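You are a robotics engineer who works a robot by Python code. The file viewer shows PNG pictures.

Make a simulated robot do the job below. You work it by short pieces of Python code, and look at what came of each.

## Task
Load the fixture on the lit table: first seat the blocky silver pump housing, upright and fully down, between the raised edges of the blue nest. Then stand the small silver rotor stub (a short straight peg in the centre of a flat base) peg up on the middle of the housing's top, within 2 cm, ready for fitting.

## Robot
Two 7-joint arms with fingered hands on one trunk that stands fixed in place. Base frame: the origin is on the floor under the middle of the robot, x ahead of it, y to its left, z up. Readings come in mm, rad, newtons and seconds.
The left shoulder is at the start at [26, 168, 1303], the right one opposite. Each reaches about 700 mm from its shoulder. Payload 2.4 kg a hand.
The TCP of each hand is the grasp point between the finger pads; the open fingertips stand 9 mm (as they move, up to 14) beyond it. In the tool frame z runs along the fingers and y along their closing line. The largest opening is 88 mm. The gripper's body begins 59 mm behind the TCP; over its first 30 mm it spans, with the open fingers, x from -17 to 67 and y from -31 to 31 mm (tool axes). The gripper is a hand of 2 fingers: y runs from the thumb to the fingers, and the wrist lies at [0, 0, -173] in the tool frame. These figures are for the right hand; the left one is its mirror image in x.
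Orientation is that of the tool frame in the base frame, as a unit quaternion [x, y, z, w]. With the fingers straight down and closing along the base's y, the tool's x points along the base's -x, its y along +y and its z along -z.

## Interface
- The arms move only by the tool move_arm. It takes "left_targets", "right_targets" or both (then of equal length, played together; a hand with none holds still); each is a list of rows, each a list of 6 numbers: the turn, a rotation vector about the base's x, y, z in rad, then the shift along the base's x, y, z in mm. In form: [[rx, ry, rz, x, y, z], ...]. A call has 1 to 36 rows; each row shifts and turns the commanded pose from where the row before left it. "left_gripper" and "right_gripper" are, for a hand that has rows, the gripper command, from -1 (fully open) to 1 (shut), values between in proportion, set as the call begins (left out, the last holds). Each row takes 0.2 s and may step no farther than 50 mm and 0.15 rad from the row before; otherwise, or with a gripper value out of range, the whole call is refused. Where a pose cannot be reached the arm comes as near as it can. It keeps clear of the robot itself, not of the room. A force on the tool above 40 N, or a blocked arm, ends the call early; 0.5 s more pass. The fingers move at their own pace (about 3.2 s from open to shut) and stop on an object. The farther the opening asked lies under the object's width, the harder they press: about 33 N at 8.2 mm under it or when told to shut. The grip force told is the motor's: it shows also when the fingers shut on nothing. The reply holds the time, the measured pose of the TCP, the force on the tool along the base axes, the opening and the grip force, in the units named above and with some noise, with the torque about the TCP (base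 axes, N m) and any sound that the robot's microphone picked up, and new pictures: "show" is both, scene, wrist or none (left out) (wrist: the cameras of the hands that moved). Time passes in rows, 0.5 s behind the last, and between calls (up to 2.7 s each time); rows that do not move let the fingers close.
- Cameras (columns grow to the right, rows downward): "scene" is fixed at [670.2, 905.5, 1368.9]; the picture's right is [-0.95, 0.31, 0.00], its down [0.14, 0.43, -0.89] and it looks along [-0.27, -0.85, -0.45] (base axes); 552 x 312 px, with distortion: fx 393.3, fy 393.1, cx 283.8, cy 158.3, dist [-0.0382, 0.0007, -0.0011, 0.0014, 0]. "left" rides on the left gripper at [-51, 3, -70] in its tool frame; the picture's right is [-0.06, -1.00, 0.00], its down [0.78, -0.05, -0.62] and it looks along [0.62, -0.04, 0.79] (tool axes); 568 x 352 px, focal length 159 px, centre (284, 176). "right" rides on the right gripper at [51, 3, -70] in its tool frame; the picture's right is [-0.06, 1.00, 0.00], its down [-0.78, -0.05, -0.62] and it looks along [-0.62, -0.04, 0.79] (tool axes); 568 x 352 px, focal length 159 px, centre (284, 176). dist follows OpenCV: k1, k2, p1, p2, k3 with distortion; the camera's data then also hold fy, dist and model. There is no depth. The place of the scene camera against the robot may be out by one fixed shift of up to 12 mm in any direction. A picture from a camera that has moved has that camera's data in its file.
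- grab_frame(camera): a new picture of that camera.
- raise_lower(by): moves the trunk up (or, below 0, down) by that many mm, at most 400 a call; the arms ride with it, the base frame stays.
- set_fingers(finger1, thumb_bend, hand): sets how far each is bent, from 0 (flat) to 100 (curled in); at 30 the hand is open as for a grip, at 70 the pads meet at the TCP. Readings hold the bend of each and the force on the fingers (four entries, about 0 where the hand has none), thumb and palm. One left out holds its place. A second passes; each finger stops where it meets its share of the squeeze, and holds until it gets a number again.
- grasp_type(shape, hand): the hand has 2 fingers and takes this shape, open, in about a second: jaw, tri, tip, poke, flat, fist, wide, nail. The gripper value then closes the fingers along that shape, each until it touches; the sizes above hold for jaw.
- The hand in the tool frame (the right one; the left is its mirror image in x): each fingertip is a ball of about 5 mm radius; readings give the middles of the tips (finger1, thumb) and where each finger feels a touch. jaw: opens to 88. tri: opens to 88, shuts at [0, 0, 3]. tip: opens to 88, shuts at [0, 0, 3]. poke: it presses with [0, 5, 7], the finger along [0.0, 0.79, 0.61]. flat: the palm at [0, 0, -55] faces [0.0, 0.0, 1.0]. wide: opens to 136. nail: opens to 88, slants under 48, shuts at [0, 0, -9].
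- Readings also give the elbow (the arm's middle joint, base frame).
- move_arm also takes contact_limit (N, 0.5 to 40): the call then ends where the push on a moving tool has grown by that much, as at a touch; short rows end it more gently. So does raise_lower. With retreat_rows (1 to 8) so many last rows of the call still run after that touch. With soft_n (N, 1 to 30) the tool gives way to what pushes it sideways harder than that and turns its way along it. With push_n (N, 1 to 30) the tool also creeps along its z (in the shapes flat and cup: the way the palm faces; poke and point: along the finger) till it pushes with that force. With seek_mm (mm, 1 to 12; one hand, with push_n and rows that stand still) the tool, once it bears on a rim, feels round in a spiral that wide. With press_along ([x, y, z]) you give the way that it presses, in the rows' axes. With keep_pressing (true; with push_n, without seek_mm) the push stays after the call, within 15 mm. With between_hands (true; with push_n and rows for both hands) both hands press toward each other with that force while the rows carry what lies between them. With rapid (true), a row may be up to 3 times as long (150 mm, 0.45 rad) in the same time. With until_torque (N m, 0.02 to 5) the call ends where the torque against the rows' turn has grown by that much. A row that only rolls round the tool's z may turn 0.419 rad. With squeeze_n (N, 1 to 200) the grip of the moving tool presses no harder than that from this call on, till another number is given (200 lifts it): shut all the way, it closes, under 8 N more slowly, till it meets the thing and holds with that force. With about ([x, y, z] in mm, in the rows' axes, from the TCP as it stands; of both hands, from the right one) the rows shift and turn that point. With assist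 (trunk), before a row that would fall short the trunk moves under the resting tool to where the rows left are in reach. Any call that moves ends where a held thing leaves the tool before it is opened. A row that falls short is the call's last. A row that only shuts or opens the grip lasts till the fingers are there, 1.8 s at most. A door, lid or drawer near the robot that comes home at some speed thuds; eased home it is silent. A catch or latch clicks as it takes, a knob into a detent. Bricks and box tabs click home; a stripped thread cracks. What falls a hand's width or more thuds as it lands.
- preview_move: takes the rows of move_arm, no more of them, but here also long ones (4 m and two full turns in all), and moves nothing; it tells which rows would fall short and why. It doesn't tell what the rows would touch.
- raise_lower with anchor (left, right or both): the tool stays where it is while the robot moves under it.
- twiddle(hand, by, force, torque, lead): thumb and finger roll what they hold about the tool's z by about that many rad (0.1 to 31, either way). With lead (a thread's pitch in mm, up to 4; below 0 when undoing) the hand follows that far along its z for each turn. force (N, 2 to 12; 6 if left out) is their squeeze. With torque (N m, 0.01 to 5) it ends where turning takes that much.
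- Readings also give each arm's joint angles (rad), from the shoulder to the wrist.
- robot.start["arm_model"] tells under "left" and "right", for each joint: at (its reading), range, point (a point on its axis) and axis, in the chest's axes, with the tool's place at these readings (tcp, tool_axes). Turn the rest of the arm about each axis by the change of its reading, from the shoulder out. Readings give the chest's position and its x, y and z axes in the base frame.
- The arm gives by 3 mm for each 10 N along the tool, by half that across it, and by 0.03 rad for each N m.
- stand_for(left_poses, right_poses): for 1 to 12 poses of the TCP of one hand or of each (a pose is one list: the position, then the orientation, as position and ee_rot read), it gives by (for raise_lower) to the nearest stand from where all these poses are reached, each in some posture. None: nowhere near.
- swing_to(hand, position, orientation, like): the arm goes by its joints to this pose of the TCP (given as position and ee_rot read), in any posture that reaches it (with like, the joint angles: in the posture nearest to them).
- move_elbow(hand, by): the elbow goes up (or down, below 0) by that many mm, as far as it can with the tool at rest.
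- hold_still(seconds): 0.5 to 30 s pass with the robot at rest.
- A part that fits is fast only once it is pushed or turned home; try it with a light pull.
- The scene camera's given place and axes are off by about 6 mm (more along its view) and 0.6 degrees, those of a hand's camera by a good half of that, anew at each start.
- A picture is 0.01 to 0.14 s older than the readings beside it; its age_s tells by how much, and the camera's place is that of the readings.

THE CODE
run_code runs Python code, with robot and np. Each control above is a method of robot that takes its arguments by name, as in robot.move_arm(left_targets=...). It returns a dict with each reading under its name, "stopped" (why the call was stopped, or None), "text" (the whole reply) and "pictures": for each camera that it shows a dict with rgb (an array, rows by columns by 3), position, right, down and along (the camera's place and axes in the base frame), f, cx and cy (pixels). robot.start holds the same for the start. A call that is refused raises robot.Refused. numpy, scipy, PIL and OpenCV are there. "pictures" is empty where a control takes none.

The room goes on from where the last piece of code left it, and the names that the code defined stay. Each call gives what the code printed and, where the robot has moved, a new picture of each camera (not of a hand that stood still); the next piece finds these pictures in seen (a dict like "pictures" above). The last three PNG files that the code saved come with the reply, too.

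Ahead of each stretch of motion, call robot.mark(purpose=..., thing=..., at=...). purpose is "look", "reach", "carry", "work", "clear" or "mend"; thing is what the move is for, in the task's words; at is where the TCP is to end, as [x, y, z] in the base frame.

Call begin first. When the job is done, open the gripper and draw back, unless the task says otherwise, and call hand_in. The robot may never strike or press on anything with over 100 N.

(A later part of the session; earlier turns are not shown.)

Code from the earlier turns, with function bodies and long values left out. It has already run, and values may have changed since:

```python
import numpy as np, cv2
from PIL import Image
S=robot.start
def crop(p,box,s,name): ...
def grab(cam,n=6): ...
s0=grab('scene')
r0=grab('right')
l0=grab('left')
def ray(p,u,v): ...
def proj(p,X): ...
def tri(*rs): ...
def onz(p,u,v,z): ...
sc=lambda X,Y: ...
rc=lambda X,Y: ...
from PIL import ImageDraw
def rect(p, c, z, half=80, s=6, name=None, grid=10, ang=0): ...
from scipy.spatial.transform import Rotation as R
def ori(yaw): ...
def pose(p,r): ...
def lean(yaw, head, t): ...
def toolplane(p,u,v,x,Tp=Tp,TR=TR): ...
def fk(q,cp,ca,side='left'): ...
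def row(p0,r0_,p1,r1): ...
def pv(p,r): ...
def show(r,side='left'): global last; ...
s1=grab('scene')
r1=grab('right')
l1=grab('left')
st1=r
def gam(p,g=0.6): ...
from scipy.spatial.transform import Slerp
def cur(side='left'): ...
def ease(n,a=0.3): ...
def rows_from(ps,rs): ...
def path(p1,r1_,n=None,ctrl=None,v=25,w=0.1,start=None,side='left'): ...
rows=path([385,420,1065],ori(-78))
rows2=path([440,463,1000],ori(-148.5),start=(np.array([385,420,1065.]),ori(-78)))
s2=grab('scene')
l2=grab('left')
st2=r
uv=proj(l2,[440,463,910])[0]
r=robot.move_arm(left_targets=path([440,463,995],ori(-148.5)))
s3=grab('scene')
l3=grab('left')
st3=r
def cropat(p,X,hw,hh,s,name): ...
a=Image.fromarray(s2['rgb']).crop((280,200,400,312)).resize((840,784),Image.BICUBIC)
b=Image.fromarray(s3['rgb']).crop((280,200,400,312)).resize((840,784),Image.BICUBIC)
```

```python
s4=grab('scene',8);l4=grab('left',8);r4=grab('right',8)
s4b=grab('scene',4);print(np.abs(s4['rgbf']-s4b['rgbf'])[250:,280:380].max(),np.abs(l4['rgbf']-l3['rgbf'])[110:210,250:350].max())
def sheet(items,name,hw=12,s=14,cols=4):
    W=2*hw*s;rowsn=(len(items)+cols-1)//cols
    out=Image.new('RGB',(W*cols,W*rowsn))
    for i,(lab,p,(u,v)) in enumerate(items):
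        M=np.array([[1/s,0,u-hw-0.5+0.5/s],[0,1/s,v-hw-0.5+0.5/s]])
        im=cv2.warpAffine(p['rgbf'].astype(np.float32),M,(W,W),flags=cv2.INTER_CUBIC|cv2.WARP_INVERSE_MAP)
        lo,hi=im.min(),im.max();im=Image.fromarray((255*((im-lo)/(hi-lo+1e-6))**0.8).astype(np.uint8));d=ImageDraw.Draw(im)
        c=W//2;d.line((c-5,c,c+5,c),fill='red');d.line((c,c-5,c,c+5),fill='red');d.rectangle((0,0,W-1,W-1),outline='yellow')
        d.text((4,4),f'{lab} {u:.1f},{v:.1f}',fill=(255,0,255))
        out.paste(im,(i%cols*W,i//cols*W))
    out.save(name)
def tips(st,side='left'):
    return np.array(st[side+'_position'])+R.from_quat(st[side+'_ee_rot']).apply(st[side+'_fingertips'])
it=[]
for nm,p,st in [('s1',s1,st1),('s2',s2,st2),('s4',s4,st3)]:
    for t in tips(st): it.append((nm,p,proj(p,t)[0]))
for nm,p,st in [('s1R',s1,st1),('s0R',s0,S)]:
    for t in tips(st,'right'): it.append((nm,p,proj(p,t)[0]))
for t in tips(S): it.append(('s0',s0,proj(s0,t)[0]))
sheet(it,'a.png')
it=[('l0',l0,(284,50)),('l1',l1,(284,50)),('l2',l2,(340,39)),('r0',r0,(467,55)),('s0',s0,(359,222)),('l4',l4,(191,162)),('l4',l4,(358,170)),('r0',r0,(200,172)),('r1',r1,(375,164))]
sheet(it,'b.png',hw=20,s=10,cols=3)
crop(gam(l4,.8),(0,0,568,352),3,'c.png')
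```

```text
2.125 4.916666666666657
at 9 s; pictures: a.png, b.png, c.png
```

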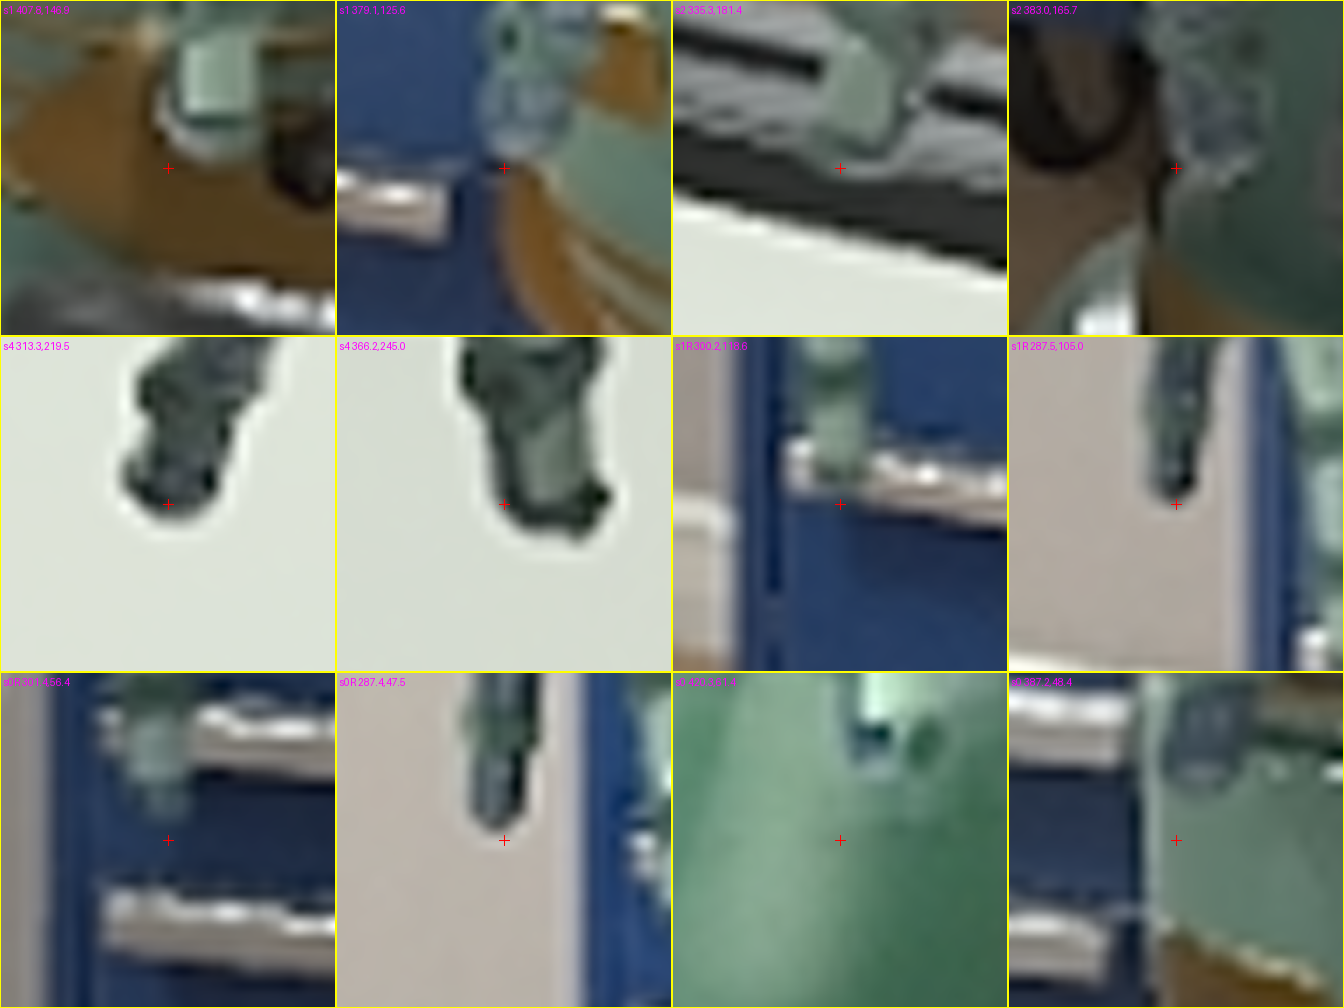

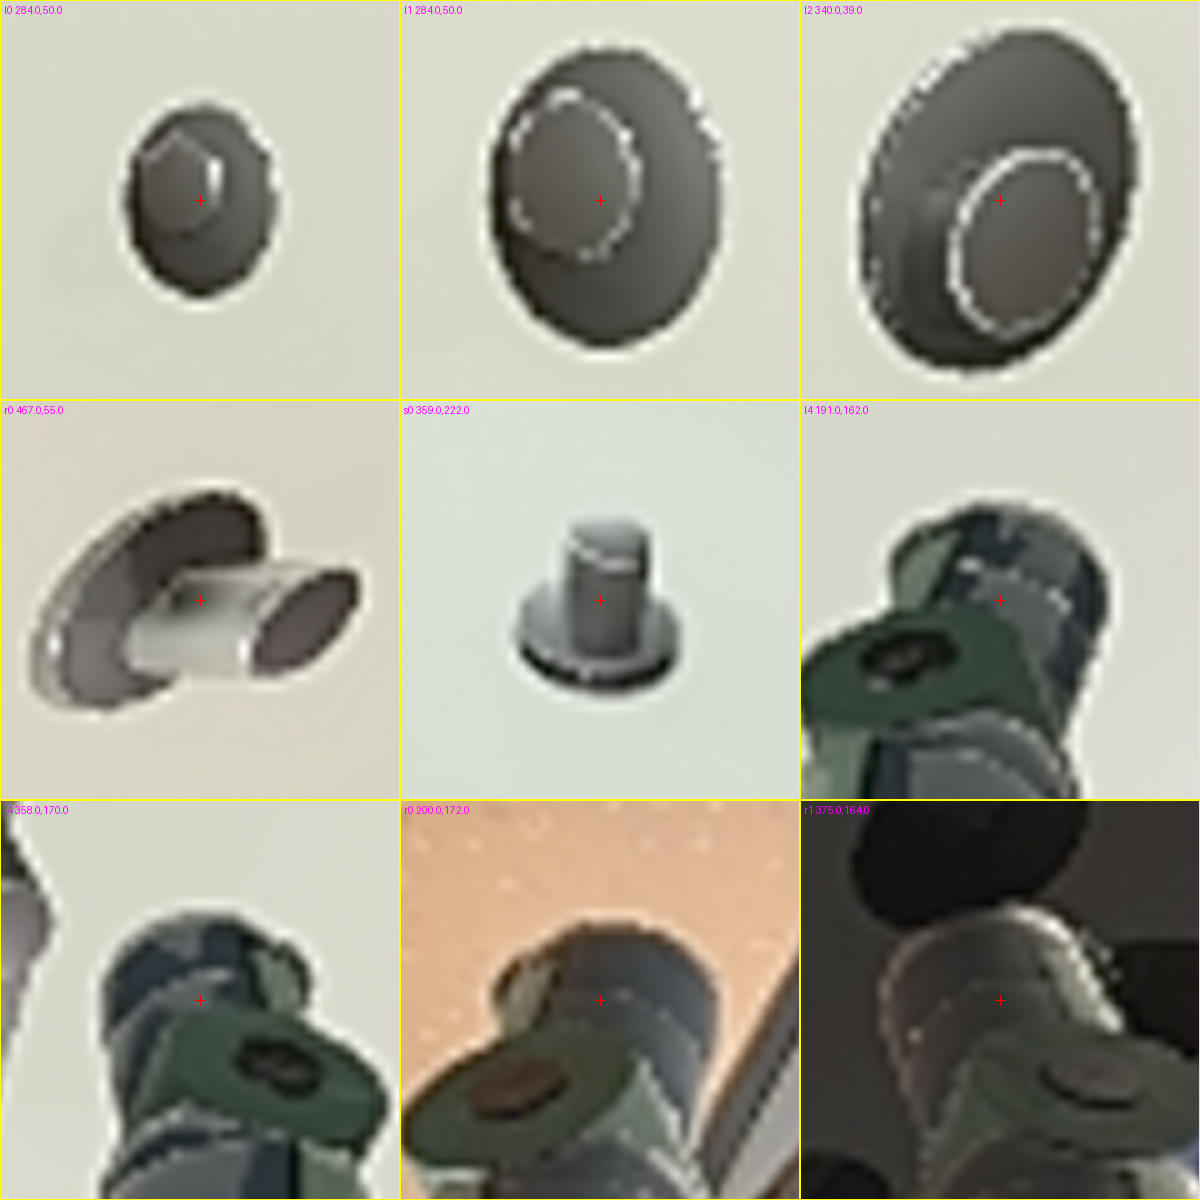

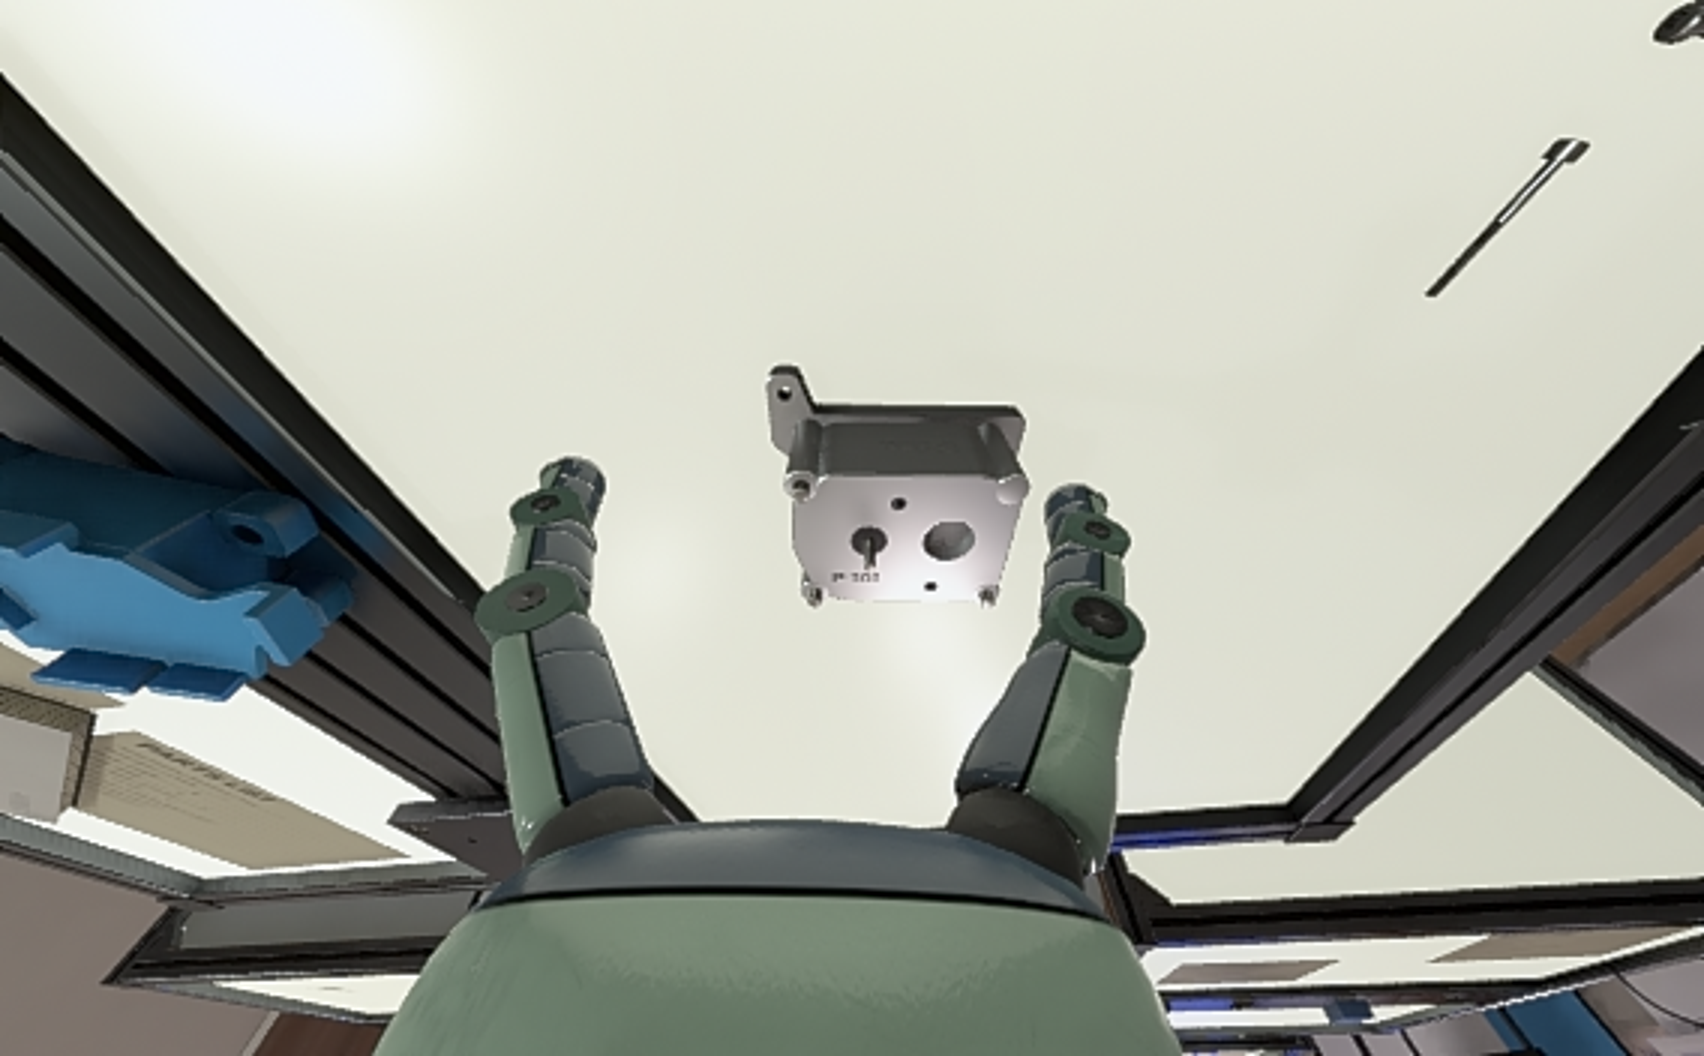

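```python
from scipy.optimize import least_squares
V={'s':(s0,'scene',None),'r0':(r0,'right',S),'r1':(r1,'right',st1),'l0':(l0,'left',S),'l1':(l1,'left',st1),'l2':(l2,'left',st2),'l4':(l4,'left',st3)}
for k,(p,c,st) in V.items():
    if st is not None:
        Rt=R.from_quat(st[c+'_ee_rot']);print(k,Rt.inv().apply(p['position']-st[c+'_position']),1000*Rt.inv().apply(p['along']),1000*Rt.inv().apply(p['right']))
C=lambda x0,y0,s:(lambda X,Y:(x0+X/s,y0+Y/s))
OB=[] # view, point name, frame, uv, sigma
def add(n,fr,sig=0.4,**kw):
    for v,uv in kw.items(): OB.append((v,n,fr,np.array(uv,float),sig))
add('stubB',None,l0=(284.1,50.1),l1=(284.7,50.1),l2=(339.7,39.6),r0=(461.8,55.1),s=(358.8,225.8))
add('stubT',None,l0=(281.8,48.4),l1=(281.3,47.7),l2=(342.5,43.2),r0=(477.3,57.0),s=(359.9,216.2))
c2=C(185,60,11);c4=C(250,115,12);cs4=C(160,200,7)
add('ring','h1',.3,l2=c2(437,629),s=sc(355,495),r0=rc(606,757));add('ring','h2',.3,l4=c4(477,785),s=cs4(1144,590))
add('big','h1',.3,l2=c2(561,855),s=sc(497,570),r0=rc(768,684));add('big','h2',.3,l4=c4(795,783),s=cs4(1268,655))
add('k1','h1',.3,l2=c2(612,666),s=sc(452,472),r0=rc(665,675));add('k1','h2',.3,l4=c4(595,636),s=cs4(1229,565))
add('k2','h1',.3,l2=c2(376,882),s=sc(404,634),r0=rc(734,772));add('k2','h2',.3,l4=c4(722,966),s=cs4(1190,720))
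add('pin','h1',.5,l2=c2(404,668),s=sc(360,437),r0=rc(676,776));add('pin','h2',.5,l4=c4(482,885),s=cs4(1147,539))
add('ear','h1',.4,l2=c2(695,144));add('ear','h2',.4,l4=c4(138,195))
cs=C(140,190,16);cr=C(390,222,16);cl=C(-4,156,11)
add('tabTo-',None,.6,s=cs(1068,555),r1=cr(1205,543),l4=cl(985,553))
add('tabTo+',None,.6,s=cs(828,668),r1=cr(1140,657),l4=cl(1105,722))
add('tabBi-',None,.6,r1=cr(1075,468),l4=cl(1035,455))
add('w2Ti+',None,.6,s=cs(392,592),r1=cr(765,797),l4=cl(855,838))
add('w2Bi+',None,.6,s=cs(412,675),r1=cr(705,708),l4=cl(935,752))
add('w2Ti-',None,.6,s=cs(312,480),r1=cr(550,828),l4=cl(592,798))
add('w1Ti+',None,.6,s=cs(295,458),r1=cr(528,848),l4=cl(512,808))
add('w1Ti-',None,.6,r1=cr(275,885),l4=cl(165,760))
add('w1Bi-',None,.6,r1=cr(218,773),l4=cl(305,662))
add('nwTi+',None,.6,s=cs(897,288),r1=cr(603,565),l4=cl(140,328))
add('nwTo+',None,.6,s=cs(940,268),l4=cl(105,297))
add('lwBi+',None,.6,s=cs(360,348),l4=cl(180,553))
add('lwTi+',None,.6,s=cs(352,315),l4=cl(110,595))
add('lug',None,.4,r1=cr(612,300),l4=cl(950,243))
c3=C(0,0,3);c6=C(340,90,6)
add('rk1',None,.4,s=c3(871,481),r0=c3(1013,328),r1=c6(192,343),l0=c3(1266,32))
add('rk2',None,.4,s=c3(823,523),r0=c3(1078,405));add('rk3',None,.4,s=c3(670,484),r0=c3(928,521));add('rk4',None,.4,s=c3(722,446),r0=c3(862,467))
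add('litc',None,.5,r0=c3(1347,706),r1=c6(868,1115))
add('scrT',None,.6,l0=c3(429,158),l1=(66,53),l2=(288,202),l4=c3(1431,294))
add('scrH',None,.6,l0=c3(475,225),l1=(97,86.5),l2=(305,202),l4=c3(1565,150))
KN=[]
for st,side,offs in [(st1,'left',[(2.6,-2.9),(1.1,-3.3)]),(st2,'left',[(1.1,-2.4),(2.6,-1.8)]),(st3,'left',[(.5,-1.9),(2.9,-1.2)]),(st1,'right',[(-.1,-2.9),(-.3,-1.7)]),(S,'right',[(-.6,-3.1),(-.5,-2.5)]),(S,'left',[(3.2,-7.1),(1.9,-6.1)])]:
    for t,o in zip(tips(st,side),offs): KN.append(('s',t,proj(s0,t)[0]+o,0.7))
for t,uv in zip(tips(st3),[(192.2,161.7),(357.6,170.5)]): KN.append(('l4',t,np.array(uv),1.5))
for t,uv in zip(tips(st1,'right'),[(373.5,165),(202,173.6)]): KN.append(('r1',t,np.array(uv),1.5))
def corr(p,e):
    q=dict(p);A=np.array([p['right'],p['down'],p['along']]).T
    q['position']=p['position']+A@e[:3];B=A@R.from_rotvec(e[3:6]/1000).as_matrix()
    q['right'],q['down'],q['along']=B.T;return q
def hw(h,X): # housing frame (n,u,z) -> base
    return R.from_euler('z',h[2],degrees=True).apply(X)+[h[0],h[1],0]
HP={'h1':np.array([440,463,31.5]),'h2':np.array([462,505,31.5])}
def BA(verbose=True):
    global E,PT,HP,VE
    names=list(dict.fromkeys(o[1] for o in OB));X0=[]
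    for n in names:
        rs=[]
        for v,nn,fr,uv,s in OB:
            if nn!=n: continue
            o,d=ray(V[v][0],*uv)
            if fr: h=HP[fr];Ri=R.from_euler('z',-h[2],degrees=True);o=Ri.apply(o-[h[0],h[1],0]);d=Ri.apply(d)
            rs.append((o,d))
        X0.append(tri(*rs)[0])
    hk=[k for k in HP if k!='h1'];vk=[k for k in V if k!='s']
    x0=np.r_[np.zeros(18),np.concatenate([HP[k] for k in hk]),np.zeros(6*len(vk)),np.ravel(X0)]
    def un(x):
        E=dict(zip(['scene','left','right'],x[:18].reshape(3,6)));i=18
        hp=dict(zip(hk,x[i:i+3*len(hk)].reshape(-1,3)));hp['h1']=HP['h1'];i+=3*len(hk)
        ve=dict(zip(vk,x[i:i+6*len(vk)].reshape(-1,6)));ve['s']=np.zeros(6);i+=6*len(vk)
        return E,hp,ve,dict(zip(names,x[i:].reshape(-1,3)))
    def res(x):
        E,hp,ve,pt=un(x);cam={k:corr(V[k][0],E[V[k][1]]+ve[k]) for k in V};o=[]
        for v,n,fr,uv,s in OB: o.append((proj(cam[v],hw(hp[fr],pt[n]) if fr else pt[n])[0]-uv)/s)
        for v,X,uv,s in KN: o.append((proj(cam[v],X)[0]-uv)/s)
        o+=[E['scene']/[8,8,12,10,10,10],E['left']/[3,3,4,6,6,6],E['right']/[3,3,4,6,6,6]]+[ve[k]/[.3,.3,.3,.7,.7,.7] for k in vk]
        return np.concatenate(o)
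    sol=least_squares(res,x0,loss='soft_l1',f_scale=1.5);E,HP,VE,PT=un(sol.x)
    if verbose:
        print(E,HP,np.sqrt(np.mean(sol.fun**2)))
        for n in names: print(n,PT[n])
        f=sol.fun[:2*(len(OB)+len(KN))].reshape(-1,2)
        for o,e in zip(OB+KN,f):
            if np.abs(e).max()>2: print('big',o[0],o[1],e)
BA()
```

```text
r0 [ 50.4   2.9 -71.2] [-616.8  -37.2  786.3] [-61.  998.1  -0.6]
r1 [ 51.3   2.3 -70.3] [-617.2  -35.7  785.9] [-60.4 998.2  -2.1]
l0 [-51.    3.7 -71.3] [617.  -38.7 785.9] [ -62.5 -998.1   -0.1]
l1 [-51.6   3.  -69.2] [617.3 -37.8 785.8] [ -63.  -998.1    1.5]
l2 [-50.3   1.6 -69.3] [619.4 -34.5 784.2] [ -59.  -998.3    2.8]
l4 [-51.3   4.1 -69.8] [617.1 -39.8 785.8] [ -63.2 -998.1   -0.8]
{'scene': array([-1.7,  5.7, 15.8,  2.1,  2.5,  5.4]), 'left': array([ 3. ,  0.4, -5.6, -5. ,  7. , -0.1]), 'right': array([-0.5, -1.1, -1.8, -0.1, -3.6, -0.3])} {'h2': array([474.3, 519.3,  32.7]), 'h1': array([440. , 463. ,  31.5])} 0.5225949228964611
stubB [331.4 337.2 885.6]
stubT [333.7 341.8 911.9]
ring [ -0.4 -15.1 934.6]
big [ -1.2  14.4 934.2]
k1 [-17.6  -5.7 934.2]
k2 [ 22.8  11.2 934.3]
pin [ -0.7 -15.  948.6]
ear [-39.6 -48.8 895.3]
tabTo- [625.  335.6 954.5]
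tabTo+ [652.1 344.7 954.6]
tabBi- [626.4 330.9 943.2]
w2Ti+ [694.  320.9 955.4]
w2Bi+ [693.3 320.1 944.7]
w2Ti- [701.5 297.1 955.2]
w1Ti+ [702.6 292.7 957.5]
w1Ti- [712.  263.6 957.5]
w1Bi- [711.4 262.9 944.8]
nwTi+ [634.7 273.3 952. ]
nwTo+ [630.5 272.3 952.3]
lwBi+ [695.8 255.3 943.9]
lwTi+ [696.  255.3 949.3]
lug [638.9 301.9 915.6]
rk1 [397.8 112.8 931.8]
rk2 [452.9 165.4 933. ]
rk3 [548.9  65.  932.2]
rk4 [494.3  12.5 932.9]
litc [951.8 665.2 876.5]
scrT [308.6 628.6 886.3]
scrH [269.9 613.8 886.4]
big l2 scrH [ 1.5 -2. ]
at 9 s; pictures: none, as the robot has not moved
```

```python
def cam(k): return corr(V[k][0],E[V[k][1]]+VE[k])
sheet([('s',s4,(122,149)),('r0',r0,(236,223)),('r1',r1,(238,266))],'a.png',hw=22,s=12,cols=3)
print(onz(cam('s'),117,153,883),onz(cam('s'),128,147,883),onz(cam('r0'),243,224,883))
h=HP['h1'];h2=HP['h2']
a=rect(cam('l2'),h[:2],934.3,60,7,ang=np.radians(h[2]));b=rect(cam('l4'),h2[:2],934.3,60,7,ang=np.radians(h2[2]))
Image.fromarray(np.hstack([a,b])).save('b.png')
ims=[rect(gam(cam(k),.7),(330,340),z,25,9) for z in (887,912) for k in ('l1','l2','s')]
Image.fromarray(np.vstack([np.hstack(ims[:3]),np.hstack(ims[3:])])).save('c.png')
```

```text
[ 807.1 -174.7  883. ] [ 778.7 -206.4  883. ] [ 815.9 -173.1  883. ]
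at 9 s; pictures: a.png, b.png, c.png
```

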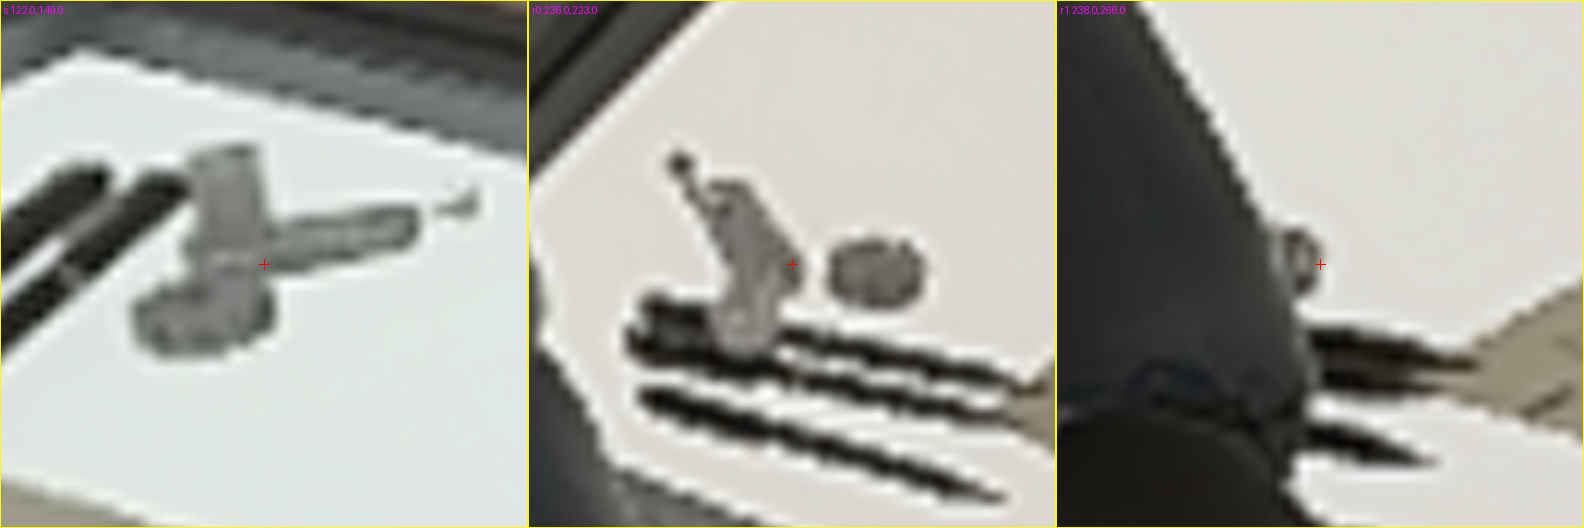

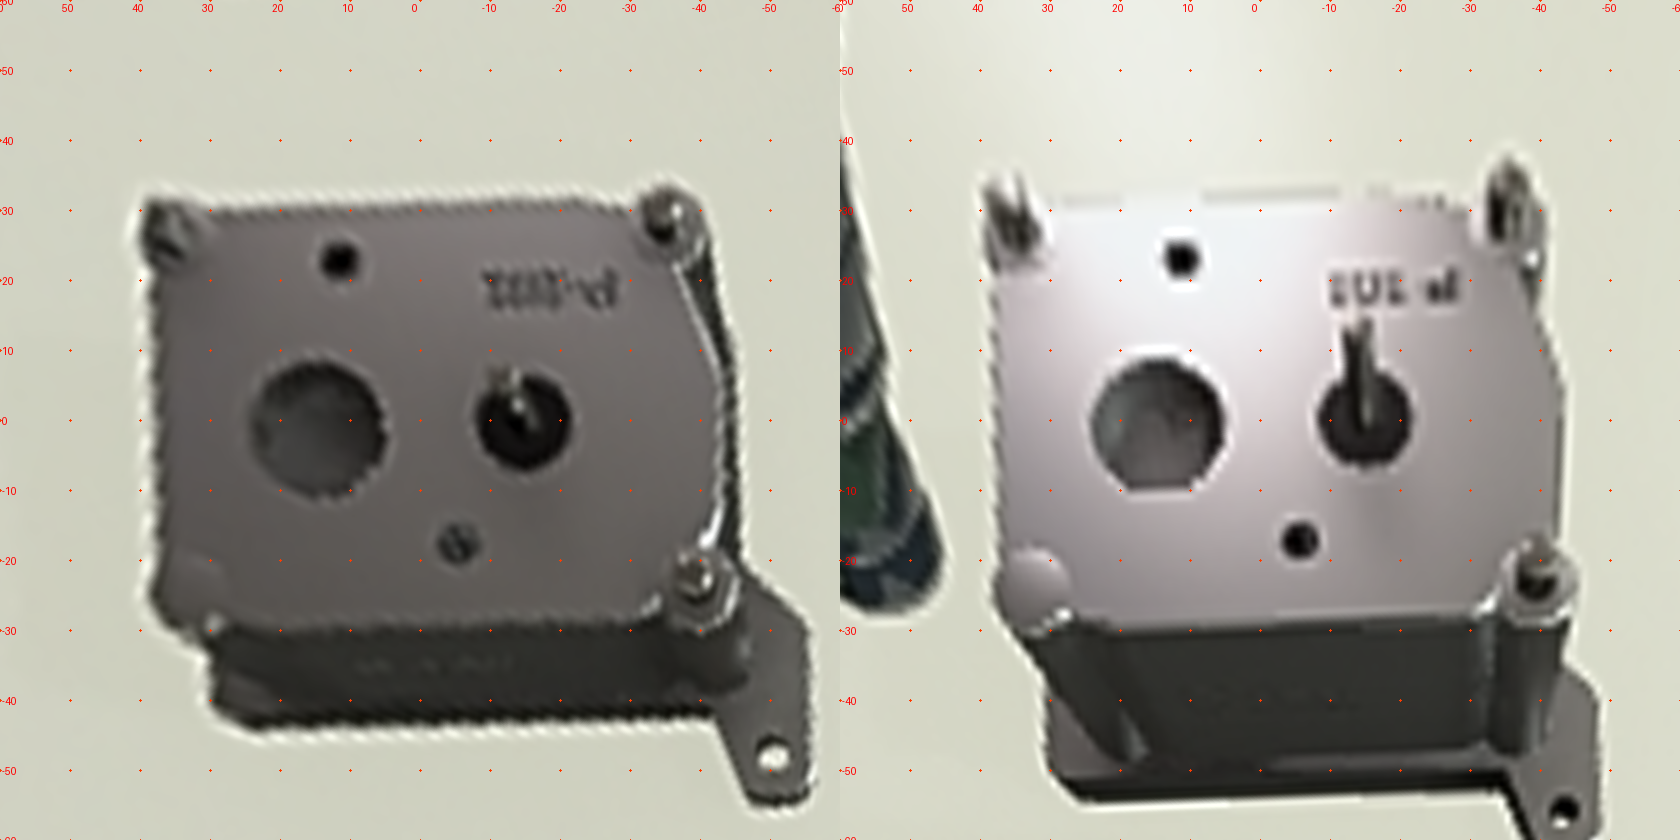

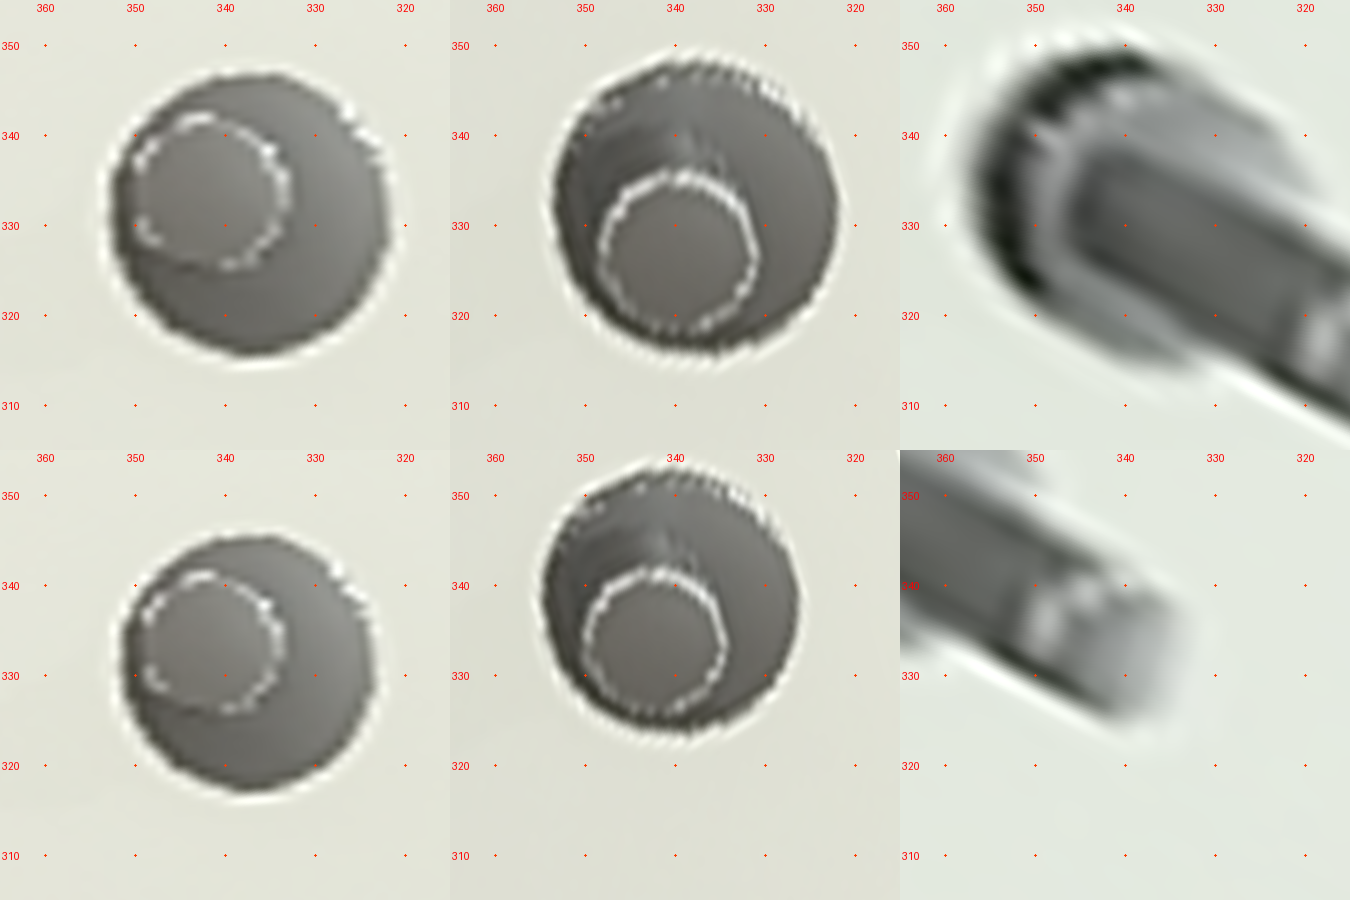

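```python
G1=hw(HP['h2'],[-1,-2.6,929.0]);hd1=HP['h2'][2]+1.6
O1=lean(hd1-180,hd1,19);print(G1,hd1)
robot.mark(purpose='reach',thing='pump housing',at=G1.tolist())
r=robot.grasp_type(shape='wide',hand='left');last=r
r=robot.move_elbow(hand='left',by=80);show(r)
pre=G1-O1.apply([0,0,32])
rows=path(pre,O1,ctrl=[pre+[-5,-5,25]],v=12,w=0.06)
print(robot.preview_move(left_targets=rows+[row(pre,O1,G1,O1)])['text'])
r=robot.move_arm(left_targets=rows,left_gripper=-0.5);show(r)
s5=grab('scene');l5=grab('left');st5=r
V['l5']=(l5,'left',st5);VE['l5']=np.zeros(6)
rect(cam('l5'),HP['h2'][:2],934.3,70,7,'a.png',ang=np.radians(HP['h2'][2]))
rect(gam(cam('l5'),.7),HP['h2'][:2],895,70,7,'b.png',ang=np.radians(HP['h2'][2]))
```

```text
[474.8 516.6 929. ] 34.25121746802761
stop None t 12.3
  position [439.9, 464.7, 995.7]
  ee_rot [0.963, 0.268, 0.001, 0.002]
  wrist_force [-0.2, -0.4, -0.2]
  ft_torque [0.03, -0.01, 0.04]
  finger_gap 136.1
  grip_force 0.0
  joint angles [2.091, 0.951, -2.457, 0.873, 2.107, -1.36, -1.279]
  elbow [198.7, 377.7, 1206.6]
  finger forces [0.0, 0.0, 0.0, 0.0, 0.0, 0.0]
  fingertips [[1.3, 72.6, -12.8], [0.1, -73.1, -14.3]]
  chest [22.6, 1.5, 1152.3]
every row is in reach
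left fingertips at the last pose, as now bent (base frame): [[512.0, 452.0, 941.0], [429.0, 573.0, 942.0]]
stop None t 14.0
  position [464.3, 508.4, 958.3]
  ee_rot [0.942, 0.292, 0.158, -0.047]
  wrist_force [0.0, -1.5, -0.4]
  ft_torque [0.0, -0.01, 0.0]
  finger_gap 99.0
  grip_force 0.0
  joint angles [1.925, 1.093, -2.22, 0.962, 1.77, -1.018, -1.129]
  elbow [178.2, 398.2, 1175.8]
  finger forces [0.1, 0.1, 0.0, 0.0, 0.0, 0.0]
  fingertips [[0.0, 55.9, 0.3], [0.1, -56.2, -1.2]]
  chest [22.5, 1.8, 1152.2]
  left joints allow a turn about the tool's z of [1.745, -4.189]
at 14 s; pictures: scene, left, a.png, b.png
```

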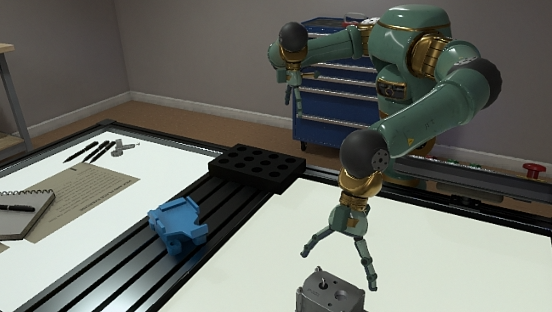

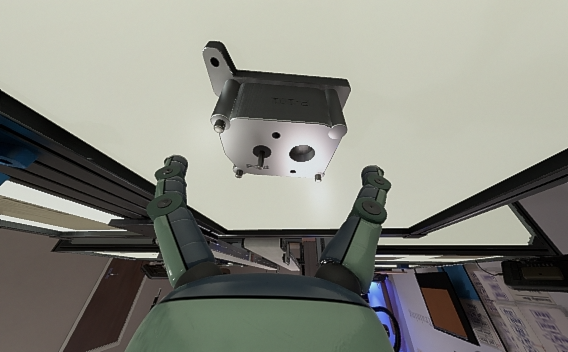

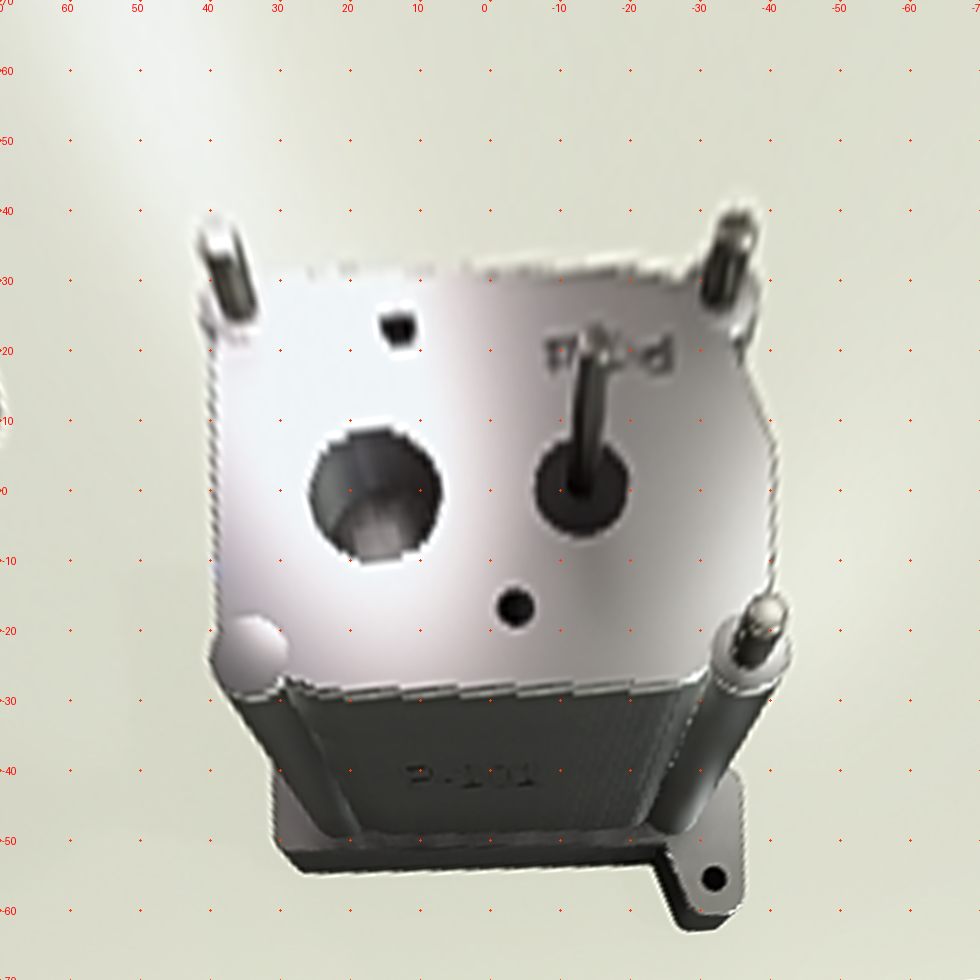

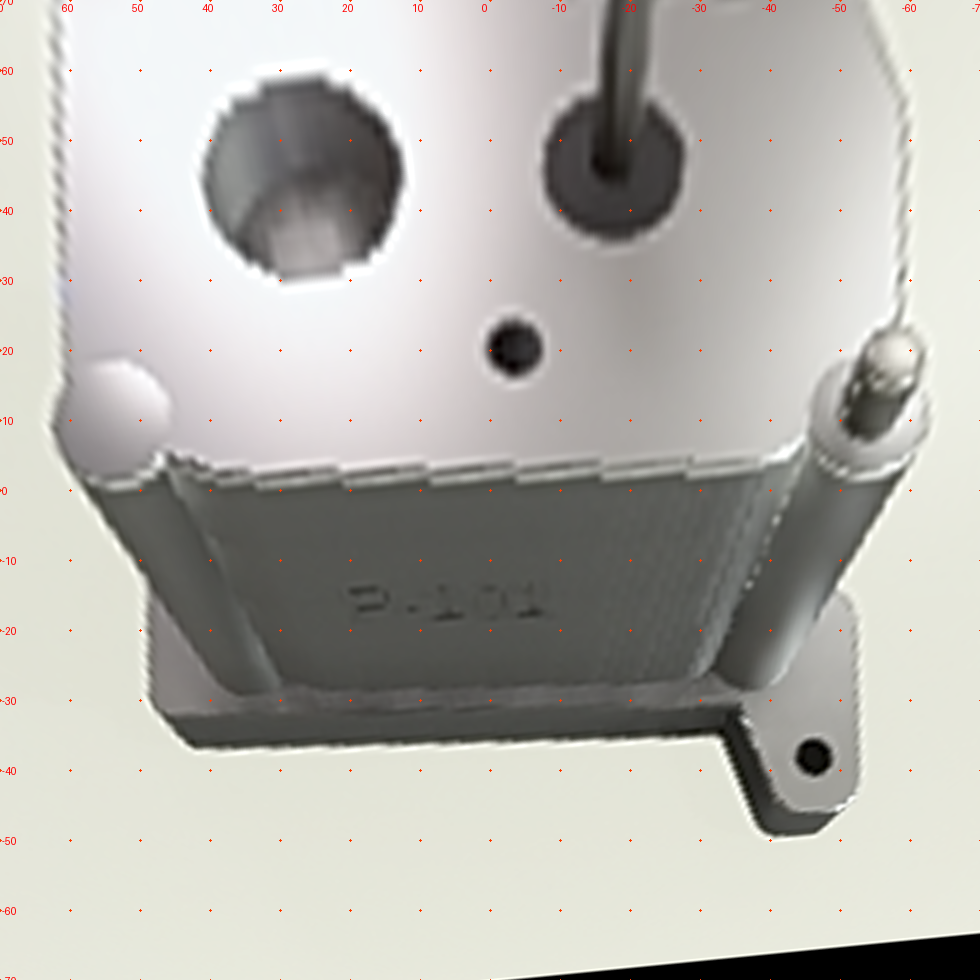

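```python
print('scene diff',np.abs(s5['rgbf']-s4['rgbf'])[280:,290:345].max())
def unrect(p,c,z,half,s,ang):
    def f(X,Y):
        a=half-Y/s;b=half-X/s;ca,sa=np.cos(ang),np.sin(ang)
        return proj(p,[c[0]+a*ca-b*sa,c[1]+a*sa+b*ca,z])[0]
    return f
u5=unrect(cam('l5'),HP['h2'][:2].copy(),934.3,70,7,np.radians(HP['h2'][2]))
for n,xy,sg in [('ring',(582,487),.3),('big',(376,495),.3),('k1',(516,607),.3),('k2',(398,329),.3),('ear',(714,879),.3),('pin',(593,342),.6)]: add(n,'h2',sg,l5=u5(*xy))
BA()
a=Image.fromarray(s4['rgb']).crop((280,200,400,312)).resize((840,784),Image.BICUBIC);b=Image.fromarray(s5['rgb']).crop((280,200,400,312)).resize((840,784),Image.BICUBIC)
d=ImageDraw.Draw(b)
for u,v in (proj(cam('s'),tips(st5))-[280,200])*7: d.ellipse((u-3,v-3,u+3,v+3),fill='red')
Image.fromarray(np.hstack([a,b])).save('a.png');print(VE)
```

```text
scene diff 147.08333333333334
{'scene': array([-1.6,  5.5, 14.4,  1.7,  2.1,  5.6]), 'left': array([ 2. ,  0.6, -6.4, -6.3,  9. ,  0.1]), 'right': array([-0.7, -1. , -1.9, -0.3, -3. ,  0.2])} {'h2': array([474.2, 519.5,  33. ]), 'h1': array([440. , 463. ,  31.5])} 0.5989092412698028
stubB [331.4 337.6 885.6]
stubT [333.7 342.2 911.9]
ring [  0.2 -14.8 934.7]
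big [ -0.6  14.8 934.4]
k1 [-16.9  -5.3 934.4]
k2 [ 23.5  11.6 934.5]
pin [  0.  -14.6 948.9]
ear [-38.2 -48.4 893.6]
tabTo- [625.5 335.9 954.8]
tabTo+ [652.6 345.1 954.9]
tabBi- [626.9 331.3 943.5]
w2Ti+ [694.7 321.3 955.7]
w2Bi+ [694.  320.5 944.9]
w2Ti- [702.1 297.5 955.4]
w1Ti+ [703.2 293.  957.7]
w1Ti- [712.7 263.9 957.7]
w1Bi- [712.1 263.3 945. ]
nwTi+ [635.2 273.6 952.2]
nwTo+ [631.1 272.5 952.5]
lwBi+ [696.4 255.7 944. ]
lwTi+ [696.6 255.6 949.5]
lug [639.4 302.3 915.7]
rk1 [398.  112.9 931.9]
rk2 [453.3 165.7 933. ]
rk3 [549.3  65.1 932.2]
rk4 [494.7  12.5 932.8]
litc [952.4 665.7 877.1]
scrT [308.2 628.7 887.2]
scrH [269.6 613.9 887.4]
big l2 scrH [ 1.8 -2.2]
{'r0': array([-0. ,  0. , -0. , -0.1,  0. ,  0. ]), 'r1': array([ 0. , -0. ,  0. ,  0.1, -0. , -0. ]), 'l0': array([ 0. ,  0. ,  0. , -0. , -0.1,  0.3]), 'l1': array([-0.1,  0.1,  0. , -0.1, -0. , -0.2]), 'l2': array([-0. ,  0.2,  0. , -0.1,  0. , -0.1]), 'l4': array([ 1.4, -0. ,  0.1,  0. ,  0.4,  0. ]), 'l5': array([-0.5, -0.2, -0.2,  0.1, -0.3,  0. ]), 's': array([0., 0., 0., 0., 0., 0.])}
at 14 s; pictures: a.png
```

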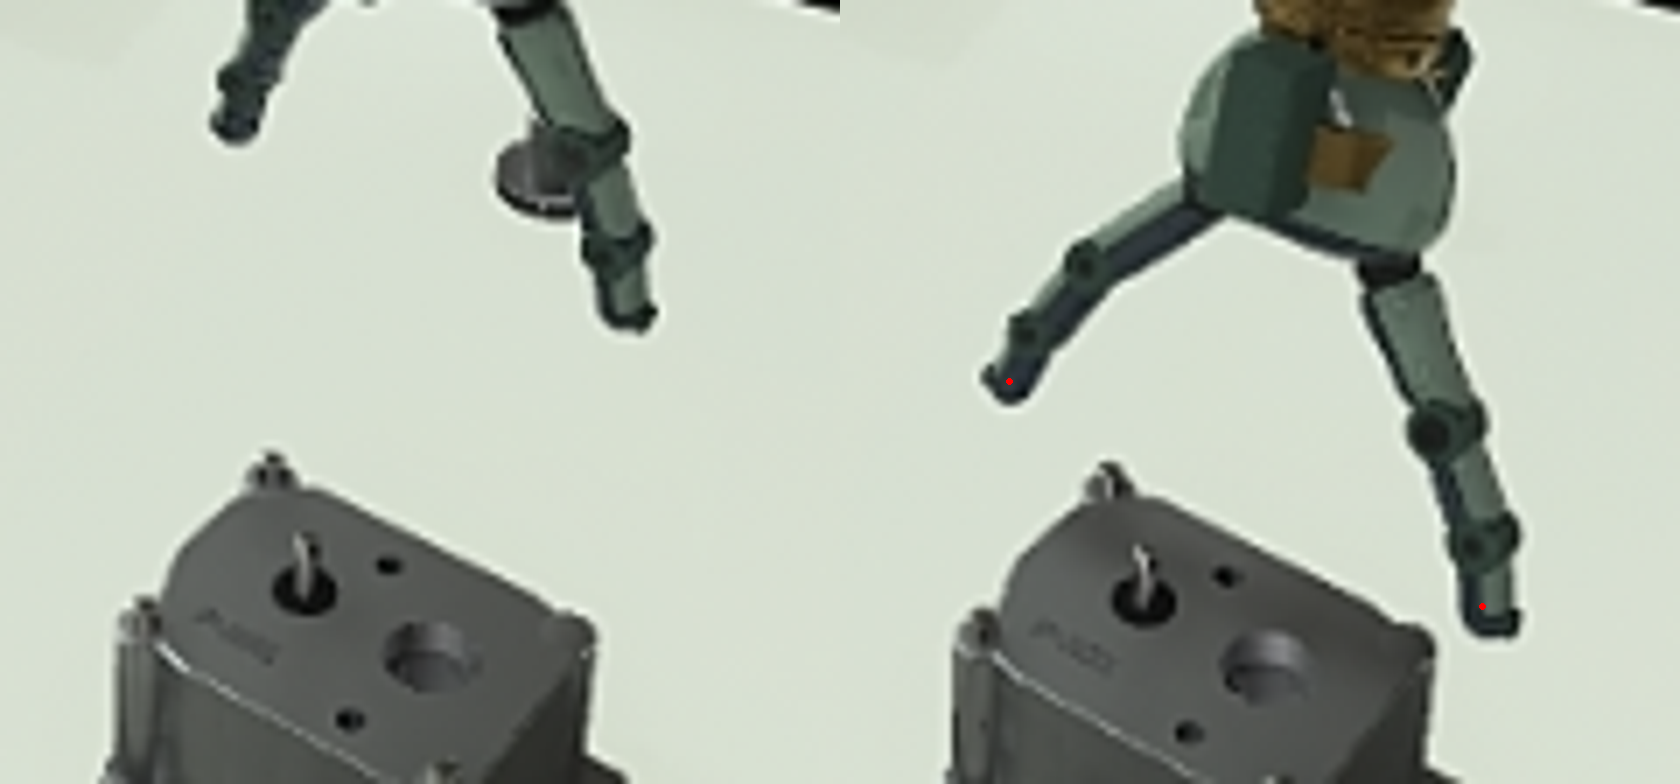

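```python
OB[:]=[(v,n,'h3' if v=='l5' else fr,uv,s) for v,n,fr,uv,s in OB];HP['h3']=HP['h2'].copy()
for n,xy in [('ring',(1143,602)),('big',(1264,667)),('k1',(1226,576)),('k2',(1188,733))]: add(n,'h3',.3,s=cs4(*xy))
for t,xy in zip(tips(st5),[(1011,382),(1487,613)]): KN.append(('s',t,np.array(cs4(*xy)),0.7))
BA(False);print(E,HP,[PT[k] for k in ['ring','big','k1','k2','ear']])
def hl(n,u,z=0): return np.array([PT['ring'][0]+0.4+n,PT['ring'][1]+15.1+u,z])
G1=hw(HP['h3'],hl(-2,-2.6,927.0));hd1=HP['h3'][2]+1.3
O1=lean(hd1-180,hd1,19);print(G1,hd1)
robot.mark(purpose='reach',thing='pump housing',at=G1.tolist())
r=robot.move_arm(left_targets=path(G1,O1,n=6),contact_limit=5);show(r)
s6=grab('scene');l6=grab('left');st6=r
V['l6']=(l6,'left',st6);VE['l6']=np.zeros(6)
rect(cam('l6'),HP['h3'][:2],934.3,70,7,'a.png',ang=np.radians(HP['h3'][2]))
crop(s6,(280,200,400,312),7,'b.png')
```

```text
{'scene': array([-2.1,  5.6, 15.4,  1.7,  3. ,  4.4]), 'left': array([ 2.7,  1. , -5.3, -3.1,  7.2,  0.3]), 'right': array([-0.5, -1. , -1.7,  0.9, -3.7, -0.3])} {'h2': array([474.3, 519.2,  32.8]), 'h3': array([475.5, 521.8,  32.7]), 'h1': array([440. , 463. ,  31.5])} [array([ -0.3, -14.9, 934.3]), array([ -1.1,  14.6, 933.9]), array([-17.4,  -5.5, 934. ]), array([ 22.9,  11.5, 933.9]), array([-39.2, -48.6, 893.9])]
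[475.3 518.7 927. ] 34.04436789073234
stop None t 16.5
  position [476.5, 520.0, 927.2]
  ee_rot [0.944, 0.286, 0.159, -0.05]
  wrist_force [0.0, 0.2, 0.8]
  ft_torque [-0.01, 0.01, 0.0]
  finger_gap 98.9
  grip_force 0.2
  joint angles [1.74, 0.998, -2.152, 0.744, 1.881, -0.956, -1.265]
  elbow [203.5, 383.1, 1154.3]
  finger forces [0.1, 0.0, 0.1, 0.0, 0.1, 0.0]
  fingertips [[0.0, 55.9, 0.3], [0.1, -56.2, -1.2]]
  chest [22.7, 1.7, 1152.1]
  left joints allow a turn about the tool's z of [1.745, -4.363]
at 16 s; pictures: scene, left, a.png, b.png
```

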